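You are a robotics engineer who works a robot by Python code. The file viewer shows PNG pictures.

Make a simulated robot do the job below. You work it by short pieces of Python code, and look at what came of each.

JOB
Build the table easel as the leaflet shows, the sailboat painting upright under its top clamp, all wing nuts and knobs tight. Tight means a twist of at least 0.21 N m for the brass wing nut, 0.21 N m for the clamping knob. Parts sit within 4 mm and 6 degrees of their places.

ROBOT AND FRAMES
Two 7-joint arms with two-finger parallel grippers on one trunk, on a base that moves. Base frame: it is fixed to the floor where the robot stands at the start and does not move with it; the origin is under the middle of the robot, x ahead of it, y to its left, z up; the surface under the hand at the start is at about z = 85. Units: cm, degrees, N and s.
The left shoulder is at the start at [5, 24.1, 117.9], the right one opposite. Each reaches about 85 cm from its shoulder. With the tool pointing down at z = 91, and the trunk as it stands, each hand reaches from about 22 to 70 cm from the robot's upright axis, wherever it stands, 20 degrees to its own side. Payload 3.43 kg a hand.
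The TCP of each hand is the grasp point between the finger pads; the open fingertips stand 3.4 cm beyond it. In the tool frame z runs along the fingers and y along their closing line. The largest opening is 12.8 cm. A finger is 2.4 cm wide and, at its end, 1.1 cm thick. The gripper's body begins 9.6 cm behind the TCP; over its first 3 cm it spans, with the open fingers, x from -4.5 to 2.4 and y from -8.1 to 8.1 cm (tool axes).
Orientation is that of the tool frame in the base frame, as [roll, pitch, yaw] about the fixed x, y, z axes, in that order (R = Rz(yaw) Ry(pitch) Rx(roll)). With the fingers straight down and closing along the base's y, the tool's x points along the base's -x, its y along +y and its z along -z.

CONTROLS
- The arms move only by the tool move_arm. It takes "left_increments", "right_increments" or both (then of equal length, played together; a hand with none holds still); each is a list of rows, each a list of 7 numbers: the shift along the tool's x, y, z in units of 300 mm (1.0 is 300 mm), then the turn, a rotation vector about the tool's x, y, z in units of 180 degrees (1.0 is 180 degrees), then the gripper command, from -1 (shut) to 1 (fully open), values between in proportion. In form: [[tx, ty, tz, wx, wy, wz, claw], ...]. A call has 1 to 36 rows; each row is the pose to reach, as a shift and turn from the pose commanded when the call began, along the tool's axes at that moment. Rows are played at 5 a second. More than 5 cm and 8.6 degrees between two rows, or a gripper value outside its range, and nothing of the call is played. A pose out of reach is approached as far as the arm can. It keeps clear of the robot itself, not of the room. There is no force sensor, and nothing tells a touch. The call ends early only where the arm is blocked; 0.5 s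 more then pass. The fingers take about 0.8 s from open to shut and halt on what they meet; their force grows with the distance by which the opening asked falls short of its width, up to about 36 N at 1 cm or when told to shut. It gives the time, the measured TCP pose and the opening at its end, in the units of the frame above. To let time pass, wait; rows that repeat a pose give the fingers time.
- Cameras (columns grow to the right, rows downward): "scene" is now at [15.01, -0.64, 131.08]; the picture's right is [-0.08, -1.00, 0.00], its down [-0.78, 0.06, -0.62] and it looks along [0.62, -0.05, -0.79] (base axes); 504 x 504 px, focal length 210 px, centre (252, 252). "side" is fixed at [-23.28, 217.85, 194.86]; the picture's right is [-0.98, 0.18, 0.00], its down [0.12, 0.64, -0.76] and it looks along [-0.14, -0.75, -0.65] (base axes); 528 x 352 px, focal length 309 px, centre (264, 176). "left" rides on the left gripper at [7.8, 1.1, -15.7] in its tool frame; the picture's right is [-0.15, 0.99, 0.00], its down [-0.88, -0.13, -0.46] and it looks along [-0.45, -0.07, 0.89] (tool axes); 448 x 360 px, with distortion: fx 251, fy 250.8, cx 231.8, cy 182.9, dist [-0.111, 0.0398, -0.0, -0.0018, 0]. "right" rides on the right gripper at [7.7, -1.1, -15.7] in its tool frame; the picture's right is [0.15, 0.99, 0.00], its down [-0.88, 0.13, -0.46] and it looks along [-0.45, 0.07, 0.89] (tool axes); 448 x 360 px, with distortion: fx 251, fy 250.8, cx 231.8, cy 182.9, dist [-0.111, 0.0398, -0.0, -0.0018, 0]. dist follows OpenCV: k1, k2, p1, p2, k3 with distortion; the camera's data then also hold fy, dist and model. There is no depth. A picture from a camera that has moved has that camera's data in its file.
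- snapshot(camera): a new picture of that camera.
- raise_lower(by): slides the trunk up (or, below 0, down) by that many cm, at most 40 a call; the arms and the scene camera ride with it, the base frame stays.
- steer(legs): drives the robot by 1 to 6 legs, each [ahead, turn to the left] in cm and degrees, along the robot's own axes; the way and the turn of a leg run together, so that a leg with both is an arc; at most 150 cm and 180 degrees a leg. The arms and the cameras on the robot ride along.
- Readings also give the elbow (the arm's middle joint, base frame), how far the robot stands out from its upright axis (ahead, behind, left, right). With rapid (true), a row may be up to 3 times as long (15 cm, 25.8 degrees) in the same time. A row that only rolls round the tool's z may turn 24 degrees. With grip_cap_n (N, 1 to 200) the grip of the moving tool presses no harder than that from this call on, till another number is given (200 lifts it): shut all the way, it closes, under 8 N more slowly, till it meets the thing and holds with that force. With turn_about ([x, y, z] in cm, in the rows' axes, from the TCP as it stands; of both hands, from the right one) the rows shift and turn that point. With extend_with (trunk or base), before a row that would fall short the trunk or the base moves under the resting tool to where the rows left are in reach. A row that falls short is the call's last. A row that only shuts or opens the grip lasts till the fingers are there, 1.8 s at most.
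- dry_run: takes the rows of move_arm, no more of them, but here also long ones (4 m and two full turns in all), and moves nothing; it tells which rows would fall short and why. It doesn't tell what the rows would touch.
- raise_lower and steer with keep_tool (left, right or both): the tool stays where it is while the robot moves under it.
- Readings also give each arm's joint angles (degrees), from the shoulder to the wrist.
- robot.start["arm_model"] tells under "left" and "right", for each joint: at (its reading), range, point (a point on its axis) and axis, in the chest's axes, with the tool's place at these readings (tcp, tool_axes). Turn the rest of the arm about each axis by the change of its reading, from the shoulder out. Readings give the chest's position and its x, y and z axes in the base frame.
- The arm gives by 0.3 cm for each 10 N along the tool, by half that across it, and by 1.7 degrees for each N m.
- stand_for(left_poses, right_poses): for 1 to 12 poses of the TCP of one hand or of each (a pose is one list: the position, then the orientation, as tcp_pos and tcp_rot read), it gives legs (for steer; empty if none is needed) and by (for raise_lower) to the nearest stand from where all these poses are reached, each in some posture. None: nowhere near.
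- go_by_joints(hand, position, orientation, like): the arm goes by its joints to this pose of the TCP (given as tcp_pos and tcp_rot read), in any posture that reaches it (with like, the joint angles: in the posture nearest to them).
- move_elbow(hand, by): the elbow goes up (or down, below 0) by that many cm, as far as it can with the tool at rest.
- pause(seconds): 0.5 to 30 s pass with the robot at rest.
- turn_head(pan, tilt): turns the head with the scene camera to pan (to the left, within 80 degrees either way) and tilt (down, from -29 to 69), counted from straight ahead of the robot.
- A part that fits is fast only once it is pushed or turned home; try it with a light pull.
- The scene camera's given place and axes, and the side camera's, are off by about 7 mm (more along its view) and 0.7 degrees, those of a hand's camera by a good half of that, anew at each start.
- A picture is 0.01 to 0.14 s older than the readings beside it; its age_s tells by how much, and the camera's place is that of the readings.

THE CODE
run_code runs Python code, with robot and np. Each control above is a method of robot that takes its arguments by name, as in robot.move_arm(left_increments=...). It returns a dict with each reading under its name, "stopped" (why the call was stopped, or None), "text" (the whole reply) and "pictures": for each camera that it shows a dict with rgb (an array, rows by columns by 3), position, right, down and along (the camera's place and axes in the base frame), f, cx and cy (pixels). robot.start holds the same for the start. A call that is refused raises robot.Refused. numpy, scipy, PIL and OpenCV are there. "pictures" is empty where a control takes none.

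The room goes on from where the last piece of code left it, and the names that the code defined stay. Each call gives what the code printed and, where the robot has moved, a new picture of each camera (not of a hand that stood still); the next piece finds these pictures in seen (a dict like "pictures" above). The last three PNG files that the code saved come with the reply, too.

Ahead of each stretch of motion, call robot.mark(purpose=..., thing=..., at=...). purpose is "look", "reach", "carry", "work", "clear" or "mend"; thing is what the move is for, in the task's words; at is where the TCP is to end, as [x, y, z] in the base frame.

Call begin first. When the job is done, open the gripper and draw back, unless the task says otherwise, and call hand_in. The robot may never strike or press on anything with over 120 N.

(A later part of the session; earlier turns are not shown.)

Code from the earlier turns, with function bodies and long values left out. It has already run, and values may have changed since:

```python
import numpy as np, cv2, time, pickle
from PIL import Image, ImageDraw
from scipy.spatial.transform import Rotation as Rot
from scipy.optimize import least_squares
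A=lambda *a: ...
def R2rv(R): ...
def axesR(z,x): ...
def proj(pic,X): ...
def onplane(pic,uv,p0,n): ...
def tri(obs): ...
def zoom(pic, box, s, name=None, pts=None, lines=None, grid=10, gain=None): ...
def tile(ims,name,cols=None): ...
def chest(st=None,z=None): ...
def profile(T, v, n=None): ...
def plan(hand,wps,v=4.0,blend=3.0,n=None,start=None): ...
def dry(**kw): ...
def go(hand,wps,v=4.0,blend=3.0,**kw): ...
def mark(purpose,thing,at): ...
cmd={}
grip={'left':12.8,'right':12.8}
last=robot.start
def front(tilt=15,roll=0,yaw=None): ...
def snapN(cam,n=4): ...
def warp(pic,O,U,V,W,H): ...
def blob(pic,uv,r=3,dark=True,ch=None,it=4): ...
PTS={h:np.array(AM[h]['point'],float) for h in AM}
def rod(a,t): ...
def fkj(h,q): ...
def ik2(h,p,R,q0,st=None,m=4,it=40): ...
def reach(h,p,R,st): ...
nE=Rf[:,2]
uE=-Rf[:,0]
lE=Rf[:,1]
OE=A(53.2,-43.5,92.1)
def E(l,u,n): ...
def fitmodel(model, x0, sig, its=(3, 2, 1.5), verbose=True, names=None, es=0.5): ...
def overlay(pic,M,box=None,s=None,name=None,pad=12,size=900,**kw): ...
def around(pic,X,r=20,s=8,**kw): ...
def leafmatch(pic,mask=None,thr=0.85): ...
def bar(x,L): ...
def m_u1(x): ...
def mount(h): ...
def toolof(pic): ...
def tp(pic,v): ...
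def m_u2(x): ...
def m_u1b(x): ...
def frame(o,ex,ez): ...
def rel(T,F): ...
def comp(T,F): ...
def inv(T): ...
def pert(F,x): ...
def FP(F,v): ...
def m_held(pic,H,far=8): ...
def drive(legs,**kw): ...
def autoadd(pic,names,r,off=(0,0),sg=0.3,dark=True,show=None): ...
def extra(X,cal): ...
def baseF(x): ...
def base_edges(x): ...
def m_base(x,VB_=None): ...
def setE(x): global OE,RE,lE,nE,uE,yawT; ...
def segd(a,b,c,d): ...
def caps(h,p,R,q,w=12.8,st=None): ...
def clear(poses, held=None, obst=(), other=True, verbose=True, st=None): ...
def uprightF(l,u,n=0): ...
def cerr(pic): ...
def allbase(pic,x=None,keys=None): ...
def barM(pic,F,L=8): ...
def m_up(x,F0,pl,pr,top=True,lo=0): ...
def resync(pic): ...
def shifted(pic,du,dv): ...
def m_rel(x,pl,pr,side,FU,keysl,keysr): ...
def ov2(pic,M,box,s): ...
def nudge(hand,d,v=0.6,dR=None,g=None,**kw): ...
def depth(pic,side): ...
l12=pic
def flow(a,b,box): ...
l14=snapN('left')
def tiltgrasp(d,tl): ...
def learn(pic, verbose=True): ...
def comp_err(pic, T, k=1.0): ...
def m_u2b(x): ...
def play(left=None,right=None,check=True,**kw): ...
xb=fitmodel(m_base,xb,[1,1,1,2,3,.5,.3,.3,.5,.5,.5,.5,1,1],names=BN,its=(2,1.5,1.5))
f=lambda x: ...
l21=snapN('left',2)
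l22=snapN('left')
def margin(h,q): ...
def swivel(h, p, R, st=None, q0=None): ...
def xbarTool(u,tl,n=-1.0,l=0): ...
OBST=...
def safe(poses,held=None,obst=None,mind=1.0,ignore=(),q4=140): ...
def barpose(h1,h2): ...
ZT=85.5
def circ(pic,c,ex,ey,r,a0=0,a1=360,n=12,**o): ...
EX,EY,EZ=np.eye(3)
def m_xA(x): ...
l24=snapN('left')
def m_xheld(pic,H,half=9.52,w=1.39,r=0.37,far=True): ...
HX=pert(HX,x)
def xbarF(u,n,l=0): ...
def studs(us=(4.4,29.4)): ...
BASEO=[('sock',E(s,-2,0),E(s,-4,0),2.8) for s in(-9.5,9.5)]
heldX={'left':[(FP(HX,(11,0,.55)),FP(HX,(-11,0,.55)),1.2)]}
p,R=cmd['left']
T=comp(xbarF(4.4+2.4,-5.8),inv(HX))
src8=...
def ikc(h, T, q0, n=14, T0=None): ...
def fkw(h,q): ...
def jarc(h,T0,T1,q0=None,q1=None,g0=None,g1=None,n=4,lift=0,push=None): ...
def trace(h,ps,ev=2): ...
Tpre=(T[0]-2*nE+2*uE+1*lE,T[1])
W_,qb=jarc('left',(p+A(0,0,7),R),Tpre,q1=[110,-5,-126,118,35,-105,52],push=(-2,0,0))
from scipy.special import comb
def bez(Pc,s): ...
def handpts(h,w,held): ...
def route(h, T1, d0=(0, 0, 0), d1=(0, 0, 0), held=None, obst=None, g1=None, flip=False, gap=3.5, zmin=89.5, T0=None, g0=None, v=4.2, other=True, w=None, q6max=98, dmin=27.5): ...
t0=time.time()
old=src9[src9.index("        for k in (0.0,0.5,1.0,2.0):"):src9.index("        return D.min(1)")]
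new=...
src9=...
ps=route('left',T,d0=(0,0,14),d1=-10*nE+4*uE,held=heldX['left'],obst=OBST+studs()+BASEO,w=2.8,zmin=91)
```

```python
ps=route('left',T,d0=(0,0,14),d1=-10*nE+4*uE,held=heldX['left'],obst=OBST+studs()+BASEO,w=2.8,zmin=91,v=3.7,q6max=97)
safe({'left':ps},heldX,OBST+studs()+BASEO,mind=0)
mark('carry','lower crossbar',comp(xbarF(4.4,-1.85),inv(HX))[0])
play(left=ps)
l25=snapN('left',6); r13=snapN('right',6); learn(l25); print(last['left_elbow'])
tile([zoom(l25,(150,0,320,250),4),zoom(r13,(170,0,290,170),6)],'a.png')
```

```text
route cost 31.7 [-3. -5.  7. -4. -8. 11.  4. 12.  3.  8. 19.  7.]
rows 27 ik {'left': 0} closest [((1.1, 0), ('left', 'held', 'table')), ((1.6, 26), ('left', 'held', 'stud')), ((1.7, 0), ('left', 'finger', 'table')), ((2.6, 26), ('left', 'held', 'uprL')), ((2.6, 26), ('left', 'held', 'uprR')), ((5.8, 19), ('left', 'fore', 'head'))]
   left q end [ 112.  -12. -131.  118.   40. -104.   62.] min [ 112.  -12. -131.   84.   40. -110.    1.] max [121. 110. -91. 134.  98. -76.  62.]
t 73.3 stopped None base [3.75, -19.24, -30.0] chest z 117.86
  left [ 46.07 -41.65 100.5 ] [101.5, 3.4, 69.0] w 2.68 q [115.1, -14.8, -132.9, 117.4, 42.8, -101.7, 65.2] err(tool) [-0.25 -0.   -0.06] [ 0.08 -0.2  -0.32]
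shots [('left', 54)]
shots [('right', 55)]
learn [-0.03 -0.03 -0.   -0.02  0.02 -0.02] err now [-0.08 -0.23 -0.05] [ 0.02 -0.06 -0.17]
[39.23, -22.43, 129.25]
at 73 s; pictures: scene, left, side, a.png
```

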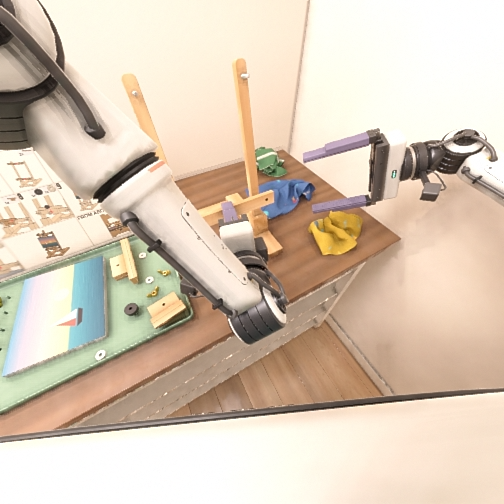

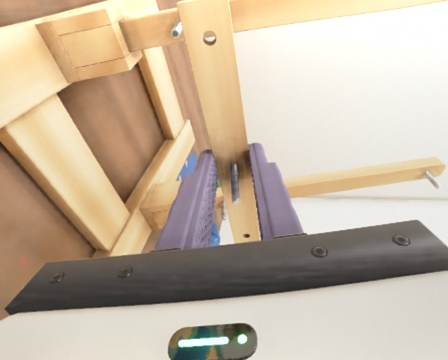

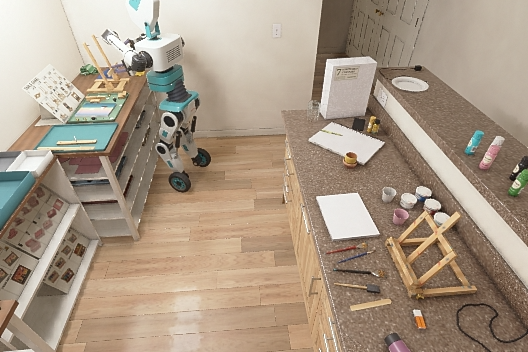

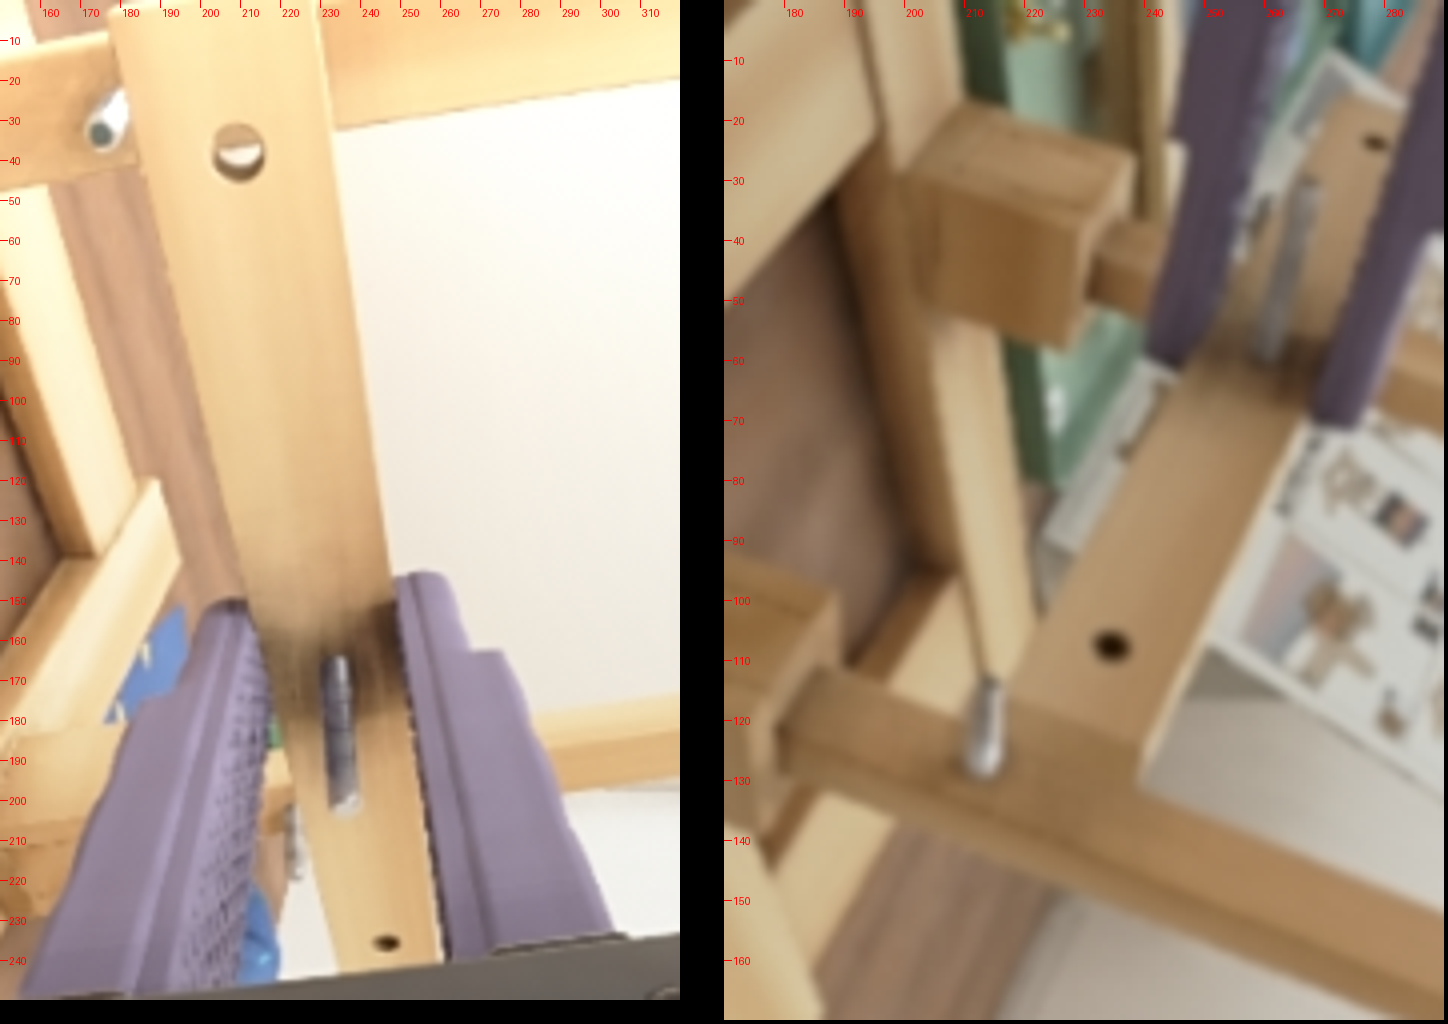

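```python
def toE(X): v=RE.T@(A(X)-OE); return A(v[1],v[2],v[0])
oL=[(l25,(175.2,33.3)),(l22,(223.9,106.9)),(l21,(227.2,138.7))]
oR=[(l14,(227.8,111.6)),(l22,(57.4,143.2)),(l25,(224.3,218.6)),(r13,(214.3,114)),(l12,(226.5,131))]
ims=[]
for ob in (oL,oR):
    X,e=tri(ob); print(toE(X),e)
    for pic,uv in ob: ims.append(around(pic,A([uv]),r=11,s=16,pts=[uv,proj(pic,X)]))
tile(ims,'a.png',4)
for p_ in (l25,):
    x=fitmodel(lambda x:m_xheld(p_,pert(HX,x)),np.zeros(6),[.3,.3,.04,.1,.15,1],its=(2,1.5))
FX=comp(toolof(l25),pert(HX,x))
for nm,sgn,uv in (('L',1,(278.4,23.8)),('R',-1,(234.5,107.6))):
    Hh=FP(FX,(sgn*9.52,0,0)); u=blob(r13,uv,4.5 if nm=='R' else 3); print(nm,'hole',toE(Hh),'right cam: seen - predicted',u-proj(r13,Hh))
```

```text
[ 9.42  4.21 -2.85] [1.1, 0.1, 1.1]
[-9.5   4.4  -3.35] [0.1, 0.9, 0.6, 0.8, 1.0]
fit 0=-0.00(0.02) 1=-0.01(0.02) 2=0.05(0.06) 3=-0.00(0.10) 4=-0.04(0.16) 5=0.12(0.18)
  res 54e:0.2 54e:-0.3 54e:0.5 54e:0.7 54e:0.7 54e:-0.9 54e:0.5 54e:0.6 54e:0.6 54e:0.3 54e:0.3 54e:0.1 54e:-0.1 54e:0.6 54p:-1.1,0.2
L hole [ 9.25  6.71 -5.8 ] right cam: seen - predicted [ 0.03 -1.15]
R hole [-9.79  6.73 -5.84] right cam: seen - predicted [-0.04 -0.97]
at 73 s; pictures: a.png
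```

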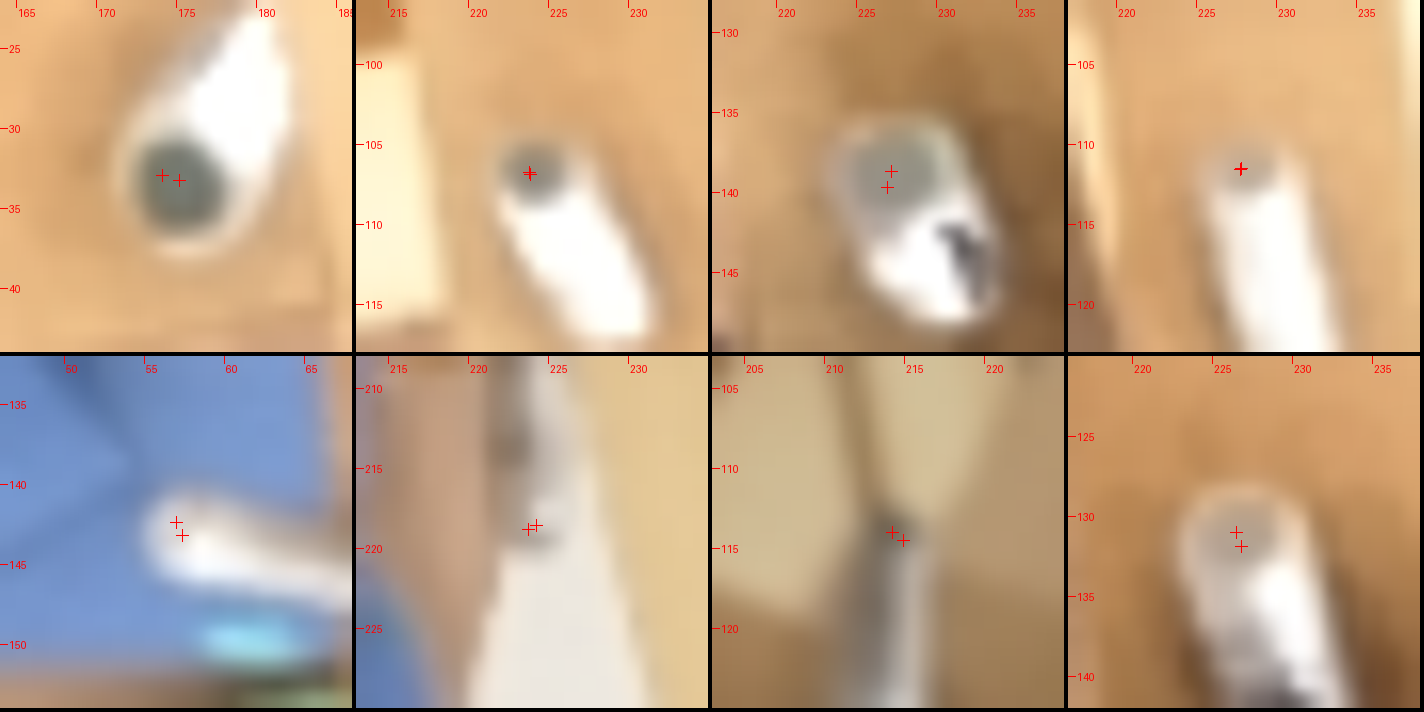

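```python
def onn(pic,uv,n): return toE(onplane(pic,uv,E(0,0,n),nE))
for n in (-3.25,-3.35,-3.45):
    print(n,'L',onn(l25,(175.2,33.5),n),onn(l22,(223.9,106.8),n),'R',onn(l25,(224.1,218.6),n),onn(r13,(214.3+0.04,113.8+1.0),n),onn(l14,(227.8,111.6),n),onn(l22,(57.2,143.2),n))
FX0=comp(toolof(l25),HX); print(toE(FP(FX0,(9.52,0,0))),toE(FP(FX0,(-9.52,0,0))),R2rv(axesR(nE,lE).T@FX0[1]))
print('holes in l24/l25',blob(l24,(246.4,235.7),4),blob(l25,(246.6,235.7),4))
tile([zoom(l24,(195,25,225,55),14,grid=5),zoom(l25,(195,25,225,55),14,grid=5),zoom(l25,(212,195,255,245),9,grid=5)],'a.png')
```

```text
-3.25 L [ 9.44  4.35 -3.25] [ 9.48  4.37 -3.25] R [-9.58  4.42 -3.25] [-9.49  4.32 -3.25] [-9.51  4.35 -3.25] [-9.58  4.45 -3.25]
-3.35 L [ 9.45  4.37 -3.35] [ 9.49  4.4  -3.35] R [-9.46  4.44 -3.35] [-9.57  4.35 -3.35] [-9.5   4.4  -3.35] [-9.49  4.49 -3.35]
-3.45 L [ 9.47  4.39 -3.45] [ 9.51  4.44 -3.45] R [-9.34  4.45 -3.45] [-9.66  4.37 -3.45] [-9.5   4.46 -3.45] [-9.39  4.53 -3.45]
[ 9.25  6.7  -5.86] [-9.79  6.76 -5.89] [ 0.09 -0.09 -0.17]
holes in l24/l25 [246.59 236.07] [247.15 235.82]
at 73 s; pictures: a.png
```

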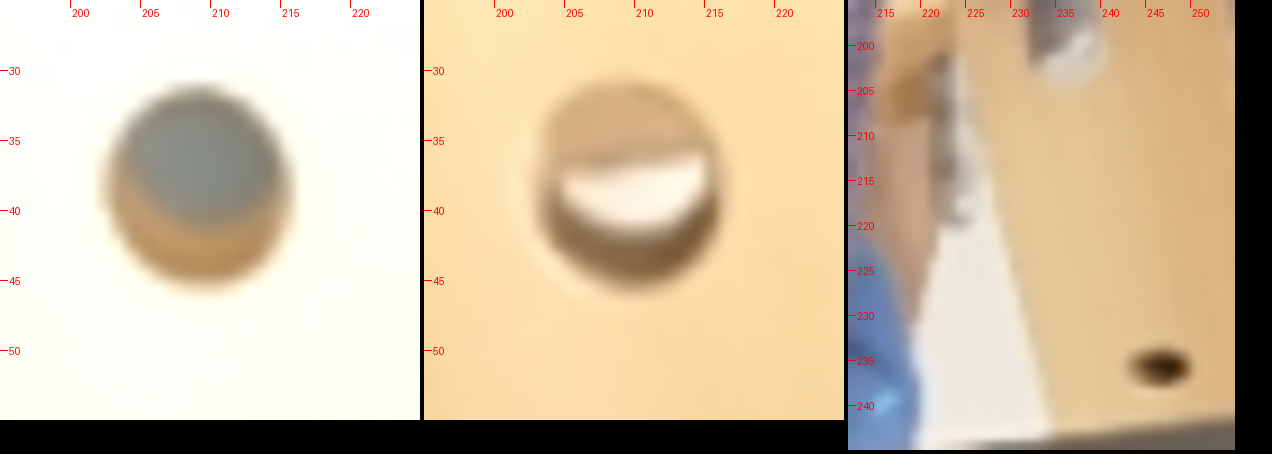

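```python
HX=pert(HX,[0,0.03,0,0,0,0])
def toPart(pic,H,F):
    # commanded pose that brings the held part to F, from how it stands in this picture
    return comp_err(pic,comp(F,inv(H)),1.0)
Fg=(E(-0.035,4.385,-4.8),rod(nE,np.radians(-0.09))@axesR(nE,lE)); print(toE(FP(Fg,(9.52,0,0))),toE(FP(Fg,(-9.52,0,0))))
T=toPart(l25,HX,Fg)
go('left',[(T[0]-0.5*nE+0.6*uE,T[1]),T],v=1.0,blend=1)
l26=snapN('left',6); r14=snapN('right',6); FX0=comp(toolof(l26),HX); print(toE(FP(FX0,(9.52,0,0))),toE(FP(FX0,(-9.52,0,0))),R2rv(axesR(nE,lE).T@FX0[1]))
def ring(pic,c,ex,ey,r): return proj(pic,[c+r*(np.cos(a)*ex+np.sin(a)*ey) for a in np.linspace(0,2*np.pi,25)])
ex,ey=FX0[1][:,0],FX0[1][:,1]
tile([zoom(l26,(195,23,225,53),16,grid=5,lines=[ring(l26,FP(FX0,(9.52,0,z)),ex,ey,.37) for z in(0,1.1)],pts=[proj(l26,FP(FX0,(9.52,0,1.5)))]),zoom(l26,(195,23,225,53),16,grid=5),zoom(r14,(190,90,240,140),10,grid=5)],'a.png')
```

```text
[ 9.48  4.37 -4.8 ] [-9.55  4.4  -4.8 ]
t 74.6 stopped None base [3.76, -19.25, -30.0] chest z 117.9
  left [ 46.69 -41.49  97.81] [101.5, 3.4, 69.1] w 2.68 q [108.5, -13.2, -134.8, 115.2, 37.5, -103.9, 64.2] err(tool) [-0.2  -0.13  0.03] [ 0.12 -0.17 -0.42]
shots [('left', 56)]
shots [('right', 57)]
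[ 9.51  4.48 -4.82] [-9.53  4.5  -4.87] [ 0.05 -0.14 -0.06]
at 75 s; pictures: scene, left, side, a.png
```

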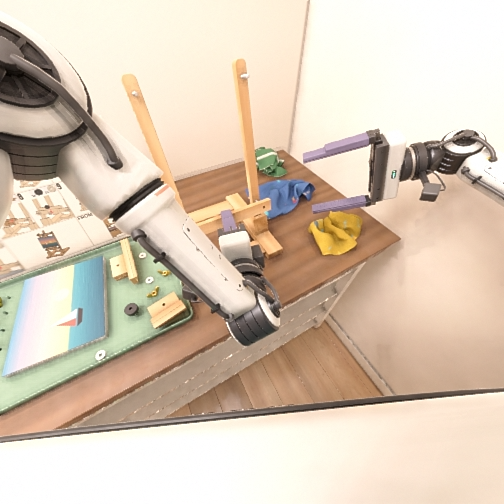

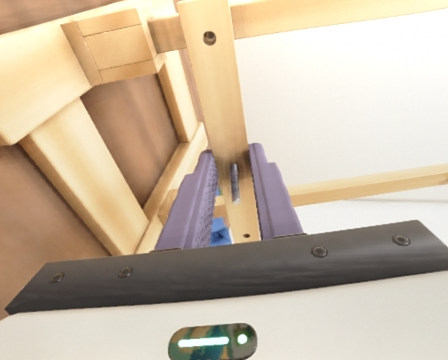

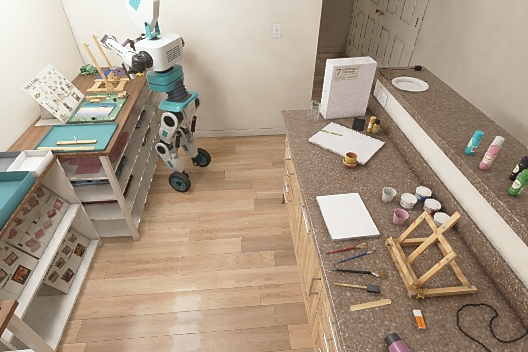

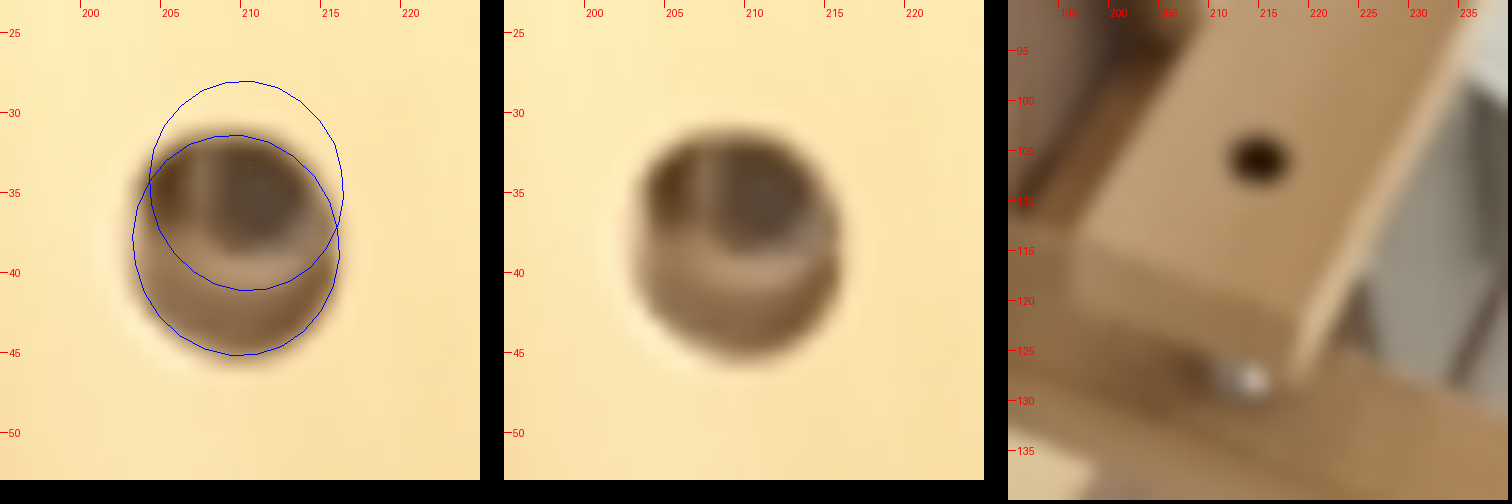

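```python
def patchmatch(pa,pb,C,ex,ey,hw=2.0,res=0.05,srch=0.5):
    # shift (cm, along ex, ey) of a flat patch between two pictures
    n=int(hw/res); m=int(srch/res)
    ia=warp(pa,C-n*res*(ex+ey),ex*res,ey*res,2*n+1,2*n+1)[0]; ib=warp(pb,C-(n+m)*res*(ex+ey),ex*res,ey*res,2*(n+m)+1,2*(n+m)+1)[0]
    def hp(i):
        g=cv2.cvtColor(i,cv2.COLOR_RGB2GRAY).astype(np.float32); g=cv2.GaussianBlur(g,(0,0),1); return g-cv2.GaussianBlur(g,(0,0),6)
    M=cv2.matchTemplate(hp(ib),hp(ia),cv2.TM_CCOEFF_NORMED); _,mx,_,(i,j)=cv2.minMaxLoc(M)
    dx=dy=0
    if 0<i<2*m and 0<j<2*m:
        dx=0.5*(M[j,i-1]-M[j,i+1])/(M[j,i-1]-2*M[j,i]+M[j,i+1]); dy=0.5*(M[j-1,i]-M[j+1,i])/(M[j-1,i]-2*M[j,i]+M[j+1,i])
    return A((i+dx-m)*res,(j+dy-m)*res),round(mx,2),ia,ib
o_=patchmatch(l25,l26,E(9.5,-1.6,-2.0),lE,uE,hw=2.4); print(o_[:2])
tile([Image.fromarray(o_[2]).resize((388,388)),Image.fromarray(o_[3]).resize((468,468))],'a.png')
for pic in (l25,l26):
    f=lambda x:m_base(xb+np.r_[RE@x[:3],np.zeros(11)],[(pic,'Lof Lvfl Lvfr')])
    print(fitmodel(f,np.zeros(3),[.01,.3,.3],names='nlu',its=(3,2)))
print(blob(r14,(215,106),4.5)-proj(r14,FP(FX0,(-9.52,0,0))), onn(r14,blob(r14,(215,106),4.5)+A(0.04,1.0),-4.85))
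zoom(l26,(195,23,225,53),24,'b.png',grid=5,gain=(0.15,0.75))
```

```text
(array([-0.02,  0.  ]), 0.71)
fit n=0.00(0.01) l=-0.04(0.01) u=-0.07(0.02)
  res 54e:0.1 54e:0.4 54e:-0.7
[ 0.   -0.04 -0.07]
fit n=0.00(0.01) l=-0.04(0.01) u=0.05(0.01)
  res 56e:0.0 56e:0.3 56e:-0.4
[ 0.   -0.04  0.05]
[-1.68 -0.09] [-9.72  4.38 -4.85]
at 75 s; pictures: a.png, b.png
```

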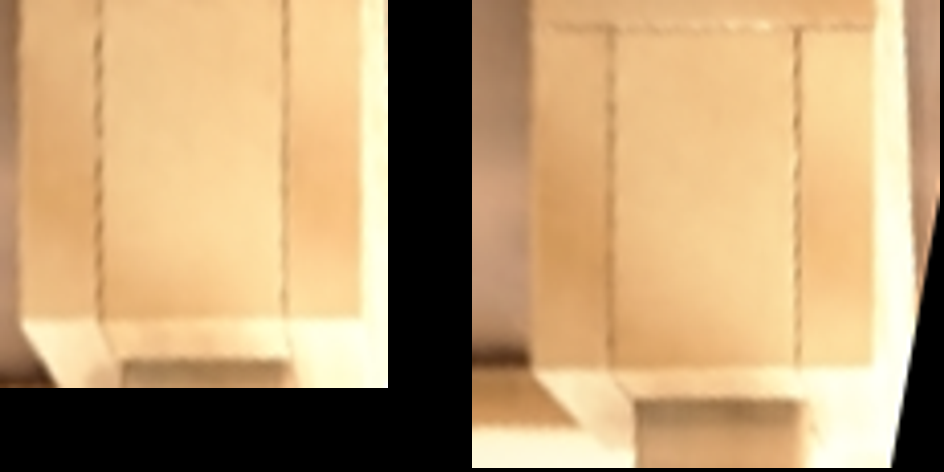

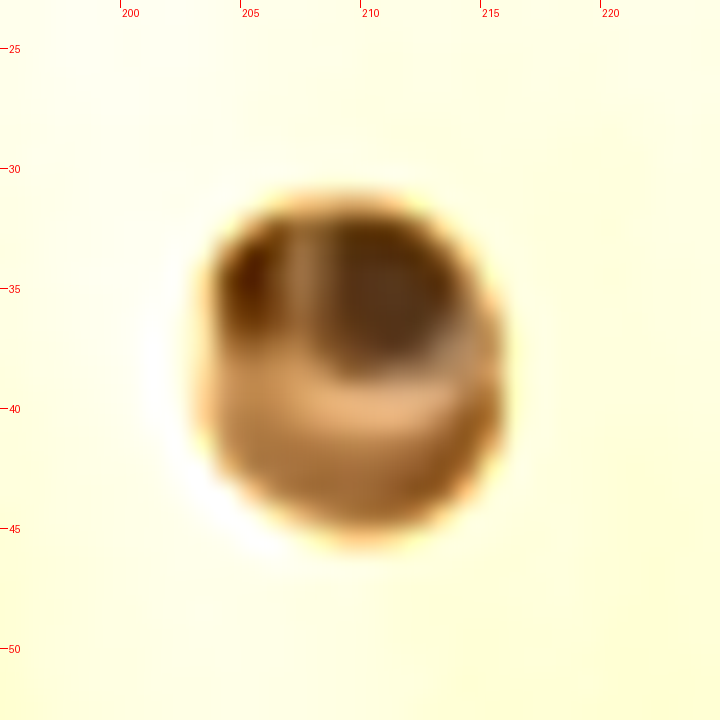

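```python
p,R=cmd['left']; c=-0.06*lE+0.02*uE
mark('work','lower crossbar',p+3*nE)
play(left=[(p+c+u*nE,R,0) for u in (0.1,0.3,0.55,0.8,1.1,1.4,1.6)])
l27=snapN('left',3); r15=snapN('right',3); e=cerr(l27); print(RE.T@e[0],e[1])
print('socket moved in right cam',flow(r14,r15,(135,85,180,135)),'far',flow(r14,r15,(280,70,320,140)),'upright',flow(r14,r15,(380,185,412,220)))
tile([zoom(l27,(190,18,230,58),12,grid=5),zoom(r15,(190,90,240,140),10,grid=5)],'a.png')
```

```text
t 76.4 stopped None base [3.76, -19.24, -30.0] chest z 117.99
  left [ 48.28 -41.58  97.62] [101.5, 3.4, 69.1] w 2.68 q [106.5, -9.8, -134.8, 114.1, 33.4, -103.4, 61.2] err(tool) [-0.06 -0.   -0.01] [ 0.12 -0.17 -0.42]
shots [('left', 58)]
shots [('right', 59)]
[ 0.   -0.08  0.08] [ 0.07 -0.14 -0.28]
socket moved in right cam (array([-0.91,  0.29], dtype=float32), 0.695) far (array([-0.16,  0.06], dtype=float32), 0.97) upright (array([-0.4 ,  0.15], dtype=float32), 0.914)
at 76 s; pictures: scene, left, side, a.png
```

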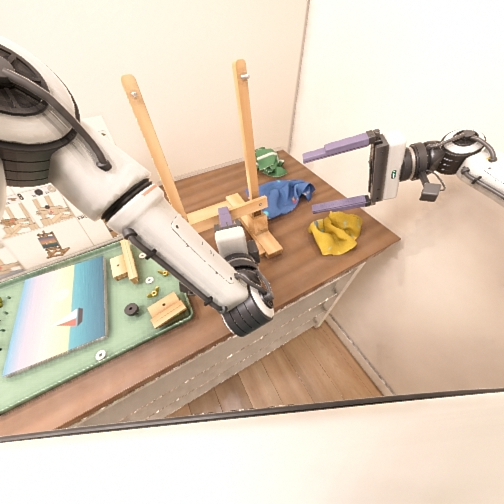

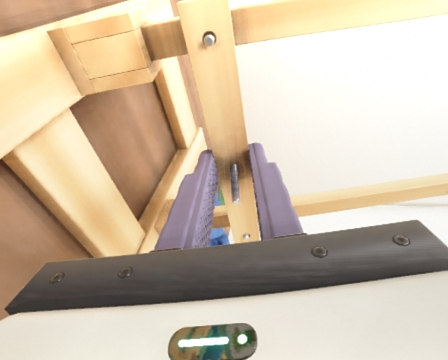

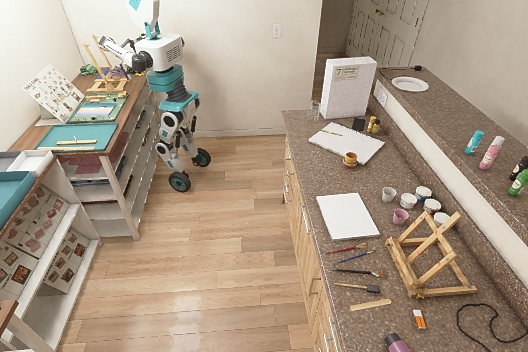

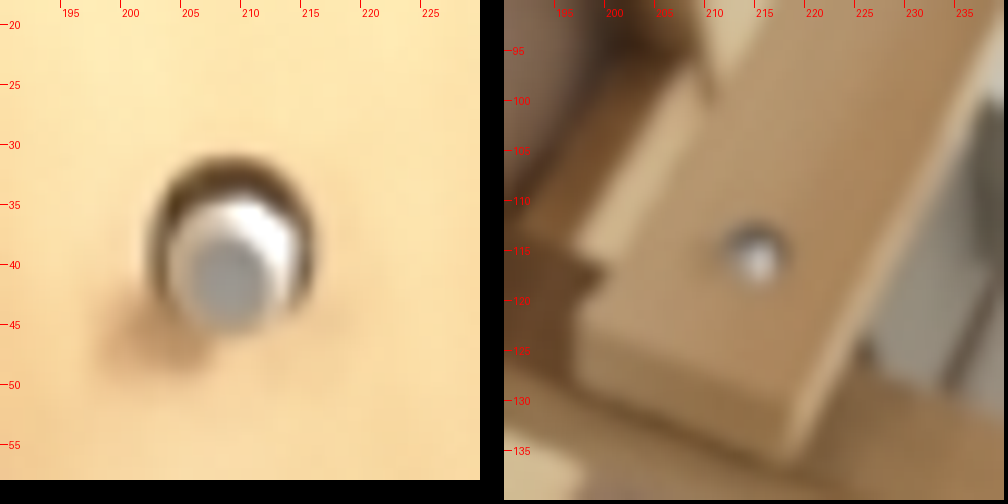

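```python
nudge('left',1.5*nE-0.03*lE,v=0.45)
l28=snapN('left',3); r16=snapN('right',3); e=cerr(l28); print(RE.T@e[0],e[1])
FX0=comp(toolof(l28),HX); print(toE(FP(FX0,(9.52,0,0))),toE(FP(FX0,(-9.52,0,0))))
print('foot moved in right cam',flow(r15,r16,(150,150,195,195)),flow(r13,r16,(150,150,195,195)),'far',flow(r15,r16,(280,70,320,140)),flow(r13,r16,(290,80,320,140)),'upright',flow(r15,r16,(380,185,412,220)))
tile([zoom(l28,(140,0,260,90),6,grid=5),zoom(r16,(170,85,260,160),8,grid=5)],'a.png')
```

```text
t 77.6 stopped None base [3.74, -19.24, -30.0] chest z 118.01
  left [ 49.45 -41.8   97.35] [101.6, 3.3, 69.2] w 2.68 q [106.4, -8.6, -135.7, 112.8, 32.3, -101.2, 60.6] err(tool) [-0.19 -0.02 -0.27] [ 0.22 -0.05 -0.34]
shots [('left', 60)]
shots [('right', 61)]
[-0.31  0.05  0.19] [ 0.39 -0.03 -0.29]
[ 9.68  4.62 -1.97] [-9.36  4.66 -1.96]
foot moved in right cam (array([-0.12,  0.02], dtype=float32), 0.999) (array([-0.18,  0.19], dtype=float32), 0.995) far (array([-0.19,  0.18], dtype=float32), 0.955) (array([-0.24, -0.78], dtype=float32), 0.684) upright (array([-0.93,  0.47], dtype=float32), 0.85)
at 78 s; pictures: scene, left, side, a.png
```

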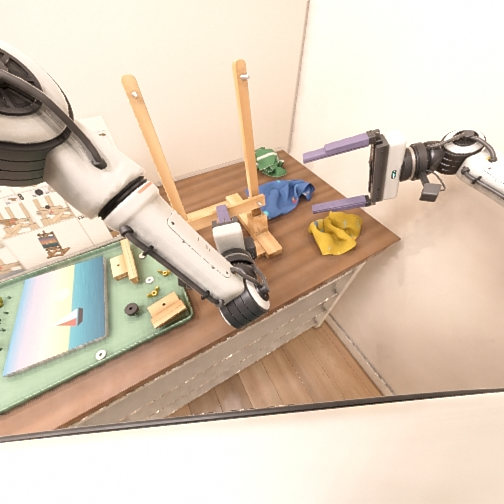

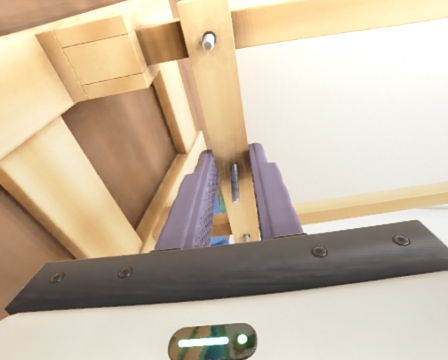

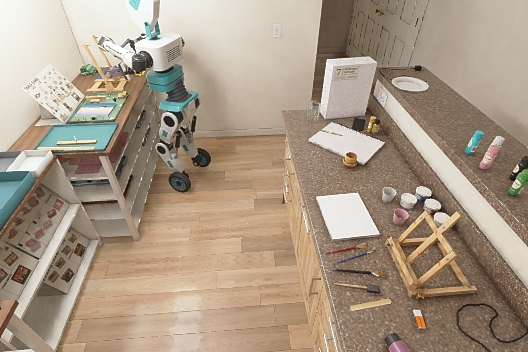

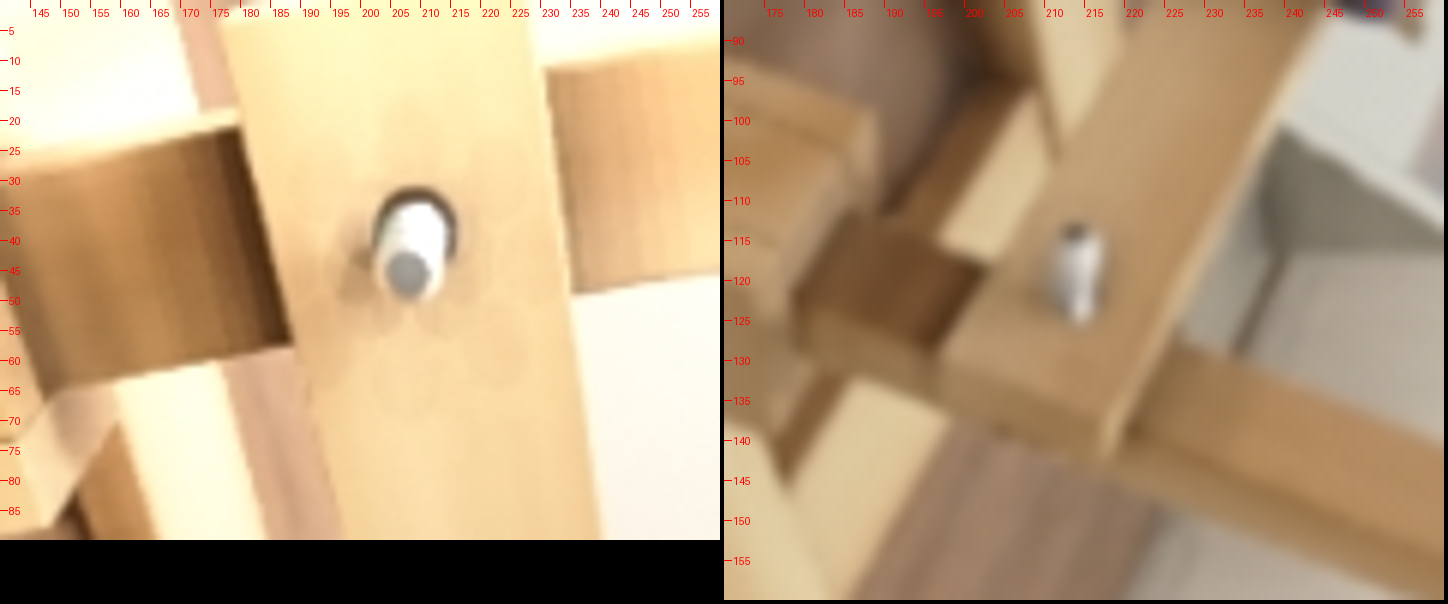

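```python
p,R=cmd['left']; p=p-0.15*nE
Tb=(p-4.0*nE+1.0*lE+0.3*uE,R)
mark('clear','lower crossbar',Tb[0])
play(left=[(p,R,0),(p,R,5),(p,R,5),(p,R,5)]+plan('left',[(Tb[0],R,6)],v=2.2,start=(p,R,5)))
l29=snapN('left',4); r17=snapN('right',4); learn(l29)
tile([zoom(l29,(120,0,330,260),4,grid=10),zoom(r17,(170,0,290,160),6,grid=5)],'a.png')
```

```text
t 80.5 stopped None base [3.76, -19.24, -30.0] chest z 117.99
  left [ 45.91 -40.29  98.4 ] [101.4, 3.2, 69.1] w 6.06 q [106.3, -10.2, -132.0, 118.3, 34.9, -108.5, 61.7] err(tool) [ 0.01 -0.06  0.02] [ 0.02 -0.13 -0.22]
shots [('left', 62)]
shots [('right', 63)]
learn [ 0.   -0.03  0.01 -0.02  0.03 -0.01] err now [ 0.03 -0.13  0.01] [ 0.12 -0.15 -0.09]
at 81 s; pictures: scene, left, side, a.png
```

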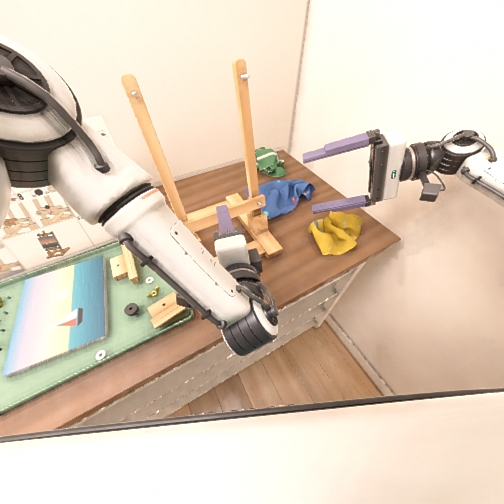

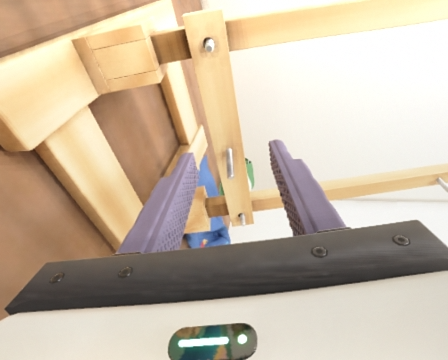

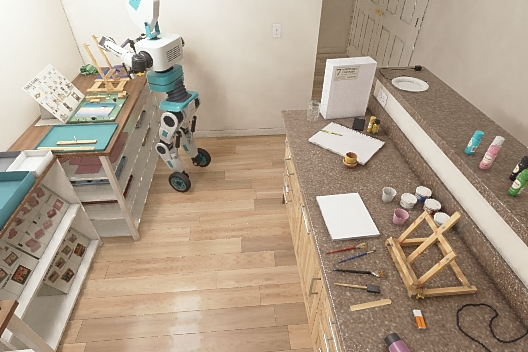

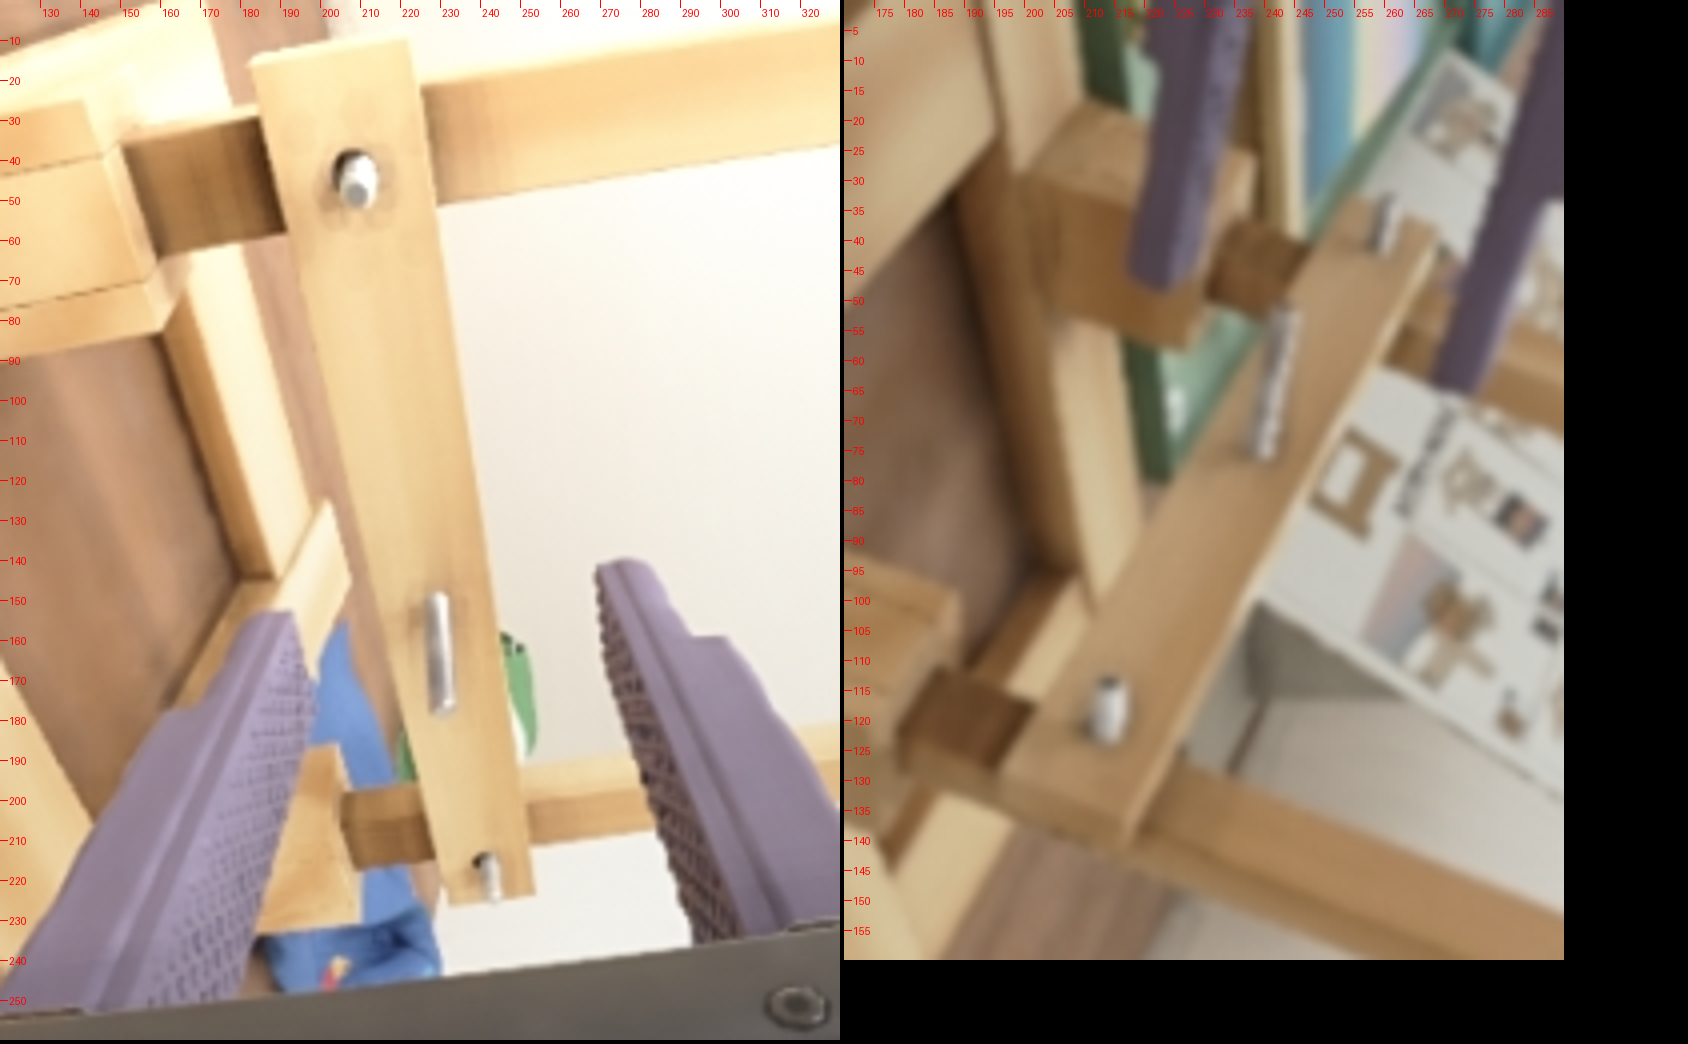

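```python
OBST+= studs()+BASEO+[('xlow',E(-11.5,4.4,-1.3),E(11.5,4.4,-1.3),1.4),('cstud',E(0,4.4,-1.8),E(0,4.4,-5.7),.3)]
cB,dB,yB,LB=barpose('xBH1','xBH2')
RB=front(75,0,yB); tip=A(cB[0],cB[1],ZT+0.2+0.3); gB=tip-3.4*RB[:,2]
ps=route('left',(gB+A(-1,0,6.5),RB),d0=-6*nE+3*lE,d1=(0,-3,4),zmin=93,v=4.2,q6max=97)
safe({'left':ps},mind=0.3)
mark('reach','upper crossbar',gB)
play(left=ps)
l30=snapN('left'); learn(l30); s10=snapN('scene',6)
def m_xB(x):
    o,d,s=bar(x,0); w=1.4; L=11.53; M=[]
    M+=[('e',l30,o+w*s-L*d,o+w*s+L*d),('e',l30,o-w*s-L*d,o-w*s+L*d),('e',l30,o+w*s+L*d,o-w*s+L*d,dict(n=4,trim=.2))]
    M+=circ(l30,o-9.52*d,EX,EY,.37)+circ(l30,o+9.52*d,EX,EY,.37,n=6)
    return M
xB=fitmodel(m_xB,[cB[0],cB[1],86.57,yB],[.3,.3,.05,1],names=['x','y','z','yaw'],its=(3,2,1.5))
tile([overlay(l30,m_xB(xB),size=900),zoom(s10,(100,40,300,300),3.5)],'a.png')
```

```text
route cost 27.6 [ 8. -9.  2.  9. -8.  1. 14. 13.  1.  9. 10.  0.]
rows 24 ik {'left': 0.01} closest [((2.7, 0), ('left', 'finger', 'cstud')), ((3.2, 3), ('left', 'finger', 'uprL')), ((3.5, 3), ('left', 'finger', 'stud')), ((3.5, 4), ('left', 'finger', 'xlow')), ((4.5, 3), ('left', 'finger', 'sock')), ((6.8, 23), ('left', 'finger', 'table'))]
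   left q end [125. 118. -97.  71.  72. -94. -23.] min [ 106.  -10. -130.   71.   37. -113.  -23.] max [125. 119. -96. 134.  76. -94.  64.]
t 85.8 stopped None base [3.76, -19.25, -30.0] chest z 118.01
  left [58.21 39.56 95.71] [-179.9, 14.7, 174.7] w 6.06 q [121.9, 117.6, -96.7, 70.9, 74.6, -92.0, -23.0] err(tool) [-0.02 -0.06  0.08] [0.11 0.3  0.02]
shots [('left', 64)]
learn [ 0.03  0.01 -0.04 -0.02  0.04 -0.03] err now [ 0.06  0.07 -0.08] [-0.    0.36  0.05]
shots [('scene', 65)]
fit x=60.11(0.02) y=39.64(0.01) z=86.51(0.04) yaw=-5.40(0.08)
  res 64e:0.0 64e:-0.0 64e:-0.1 64e:-0.0 64e:-0.1 64e:0.1 64e:0.1 64e:0.0 64e:-0.0 64e:0.0 64e:0.2 64e:0.2 64e:0.1 64e:-0.0 64e:-0.1 64e:0.3 64e:0.2 64e:0.1 64e:-0.3 64e:0.2 64e:0.3
at 86 s; pictures: scene, left, side, a.png
```

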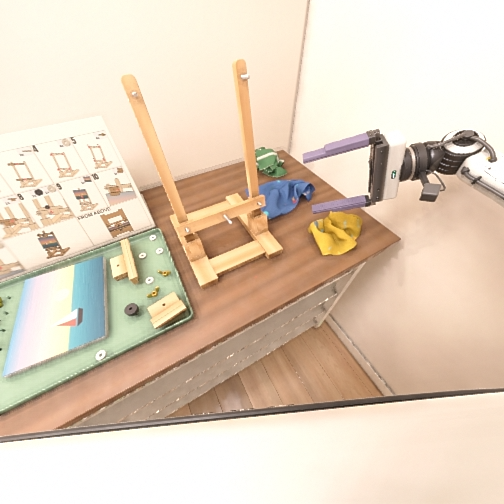

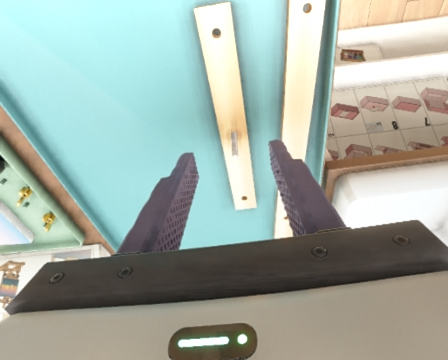

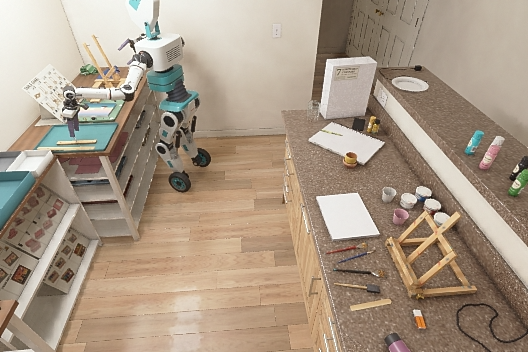

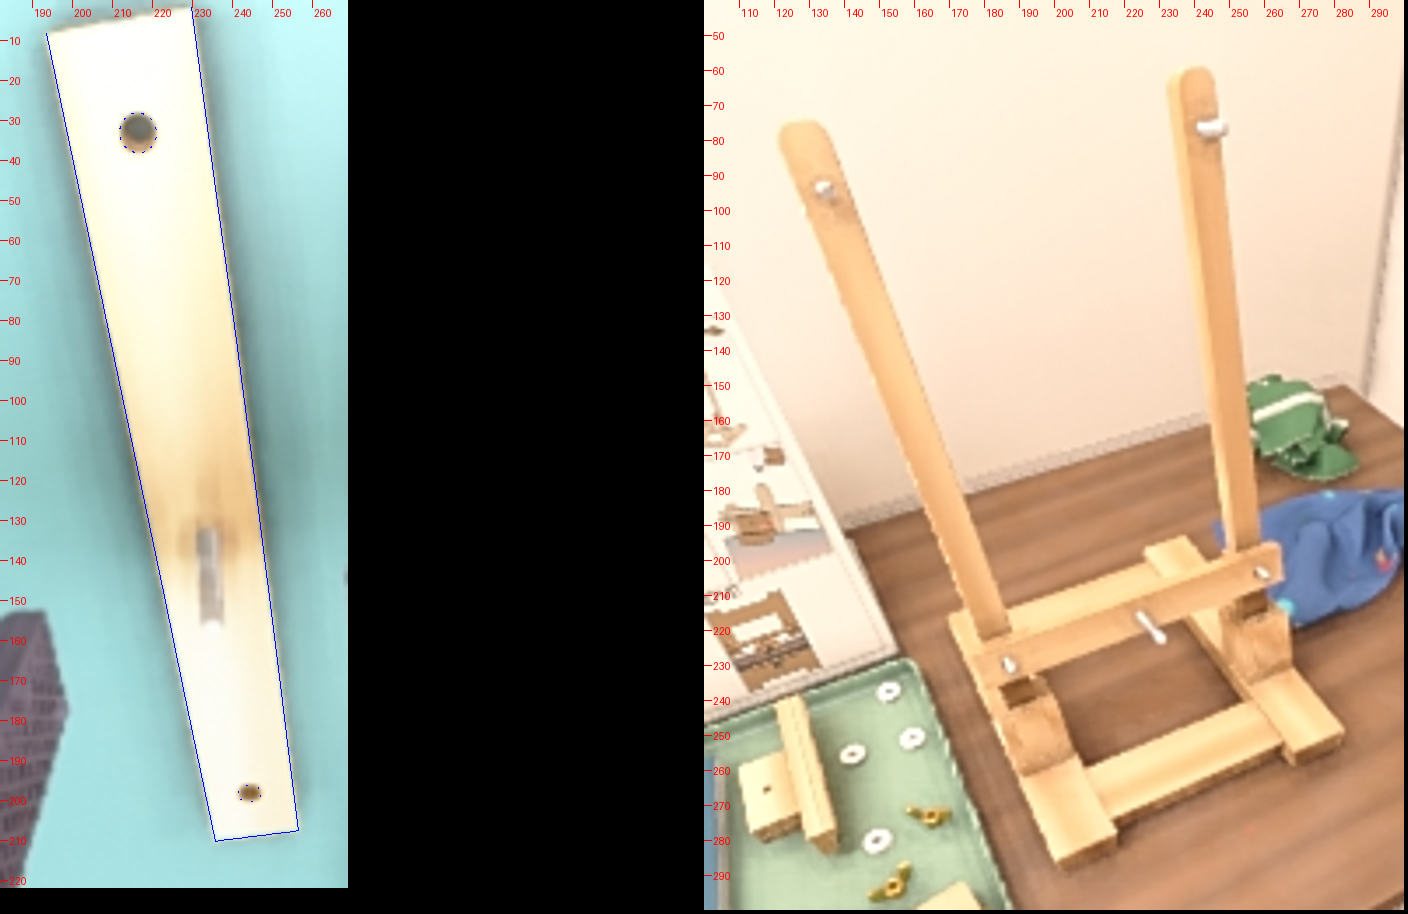

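```python
o,d,s_=bar(xB,0)
RB=front(75,0,xB[3]); tip=A(o[0],o[1],ZT+0.2+0.3); gB=tip-3.4*RB[:,2]
T=comp_err(l30,(gB,RB),0.7)
ps=plan('left',[(T[0]+A(0,0,2.5),T[1],4.4),(T[0],T[1],4.4)],v=2.2,blend=2)
play(left=ps+[(T[0],T[1],0)])
l31=snapN('left'); print(cerr(l31)); r18=snapN('right',6)
HX=rel(toolof(l31),frame(xB[:3],-d,(0,0,-1))); print(HX[0],R2rv(HX[1]))
x=fitmodel(lambda x:m_xheld(l31,pert(HX,x)),np.zeros(6),[.3,.3,.04,.1,.15,1],its=(4,2,1.5)); HX=pert(HX,x); print(HX[0],R2rv(HX[1]))
ims=[overlay(l31,m_xheld(l31,HX),size=500)]
for side in (9.5,-9.5):
    for pic in (r18,s10): ims.append(around(pic,[E(side,29.4,-0.75),E(side,29.4,-3.3)],r=16,s=12))
tile(ims,'a.png',5)
```

```text
t 88.1 stopped None base [3.76, -19.24, -30.0] chest z 117.96
  left [59.06 39.57 89.28] [-180.0, 15.3, 174.6] w 2.72 q [125.5, 118.9, -108.8, 68.5, 76.0, -81.9, -24.0] err(tool) [ 0.14 -0.12  0.03] [-0.   -0.05  0.04]
shots [('left', 66)]
(array([-0.07, -0.24,  0.04]), array([-0.08,  0.09,  0.12]))
shots [('right', 67)]
[-0.17  0.29  3.02] [ 0.09 15.17 -0.07]
fit 0=-0.05(0.02) 1=-0.30(0.00) 2=-0.13(0.08) 3=0.00(0.10) 4=0.07(0.18) 5=0.04(0.07)
  res 66e:-0.2 66e:0.2 66e:0.4 66e:0.2 66e:0.2 66e:0.2 66e:0.2 66e:0.3 66e:0.2 66e:0.2 66e:0.2 66e:0.3 66e:0.1 66e:0.2 66p:-0.2,-0.1
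[-0.25 -0.01  2.91] [ 0.1  15.24 -0.03]
at 88 s; pictures: scene, left, side, a.png
```

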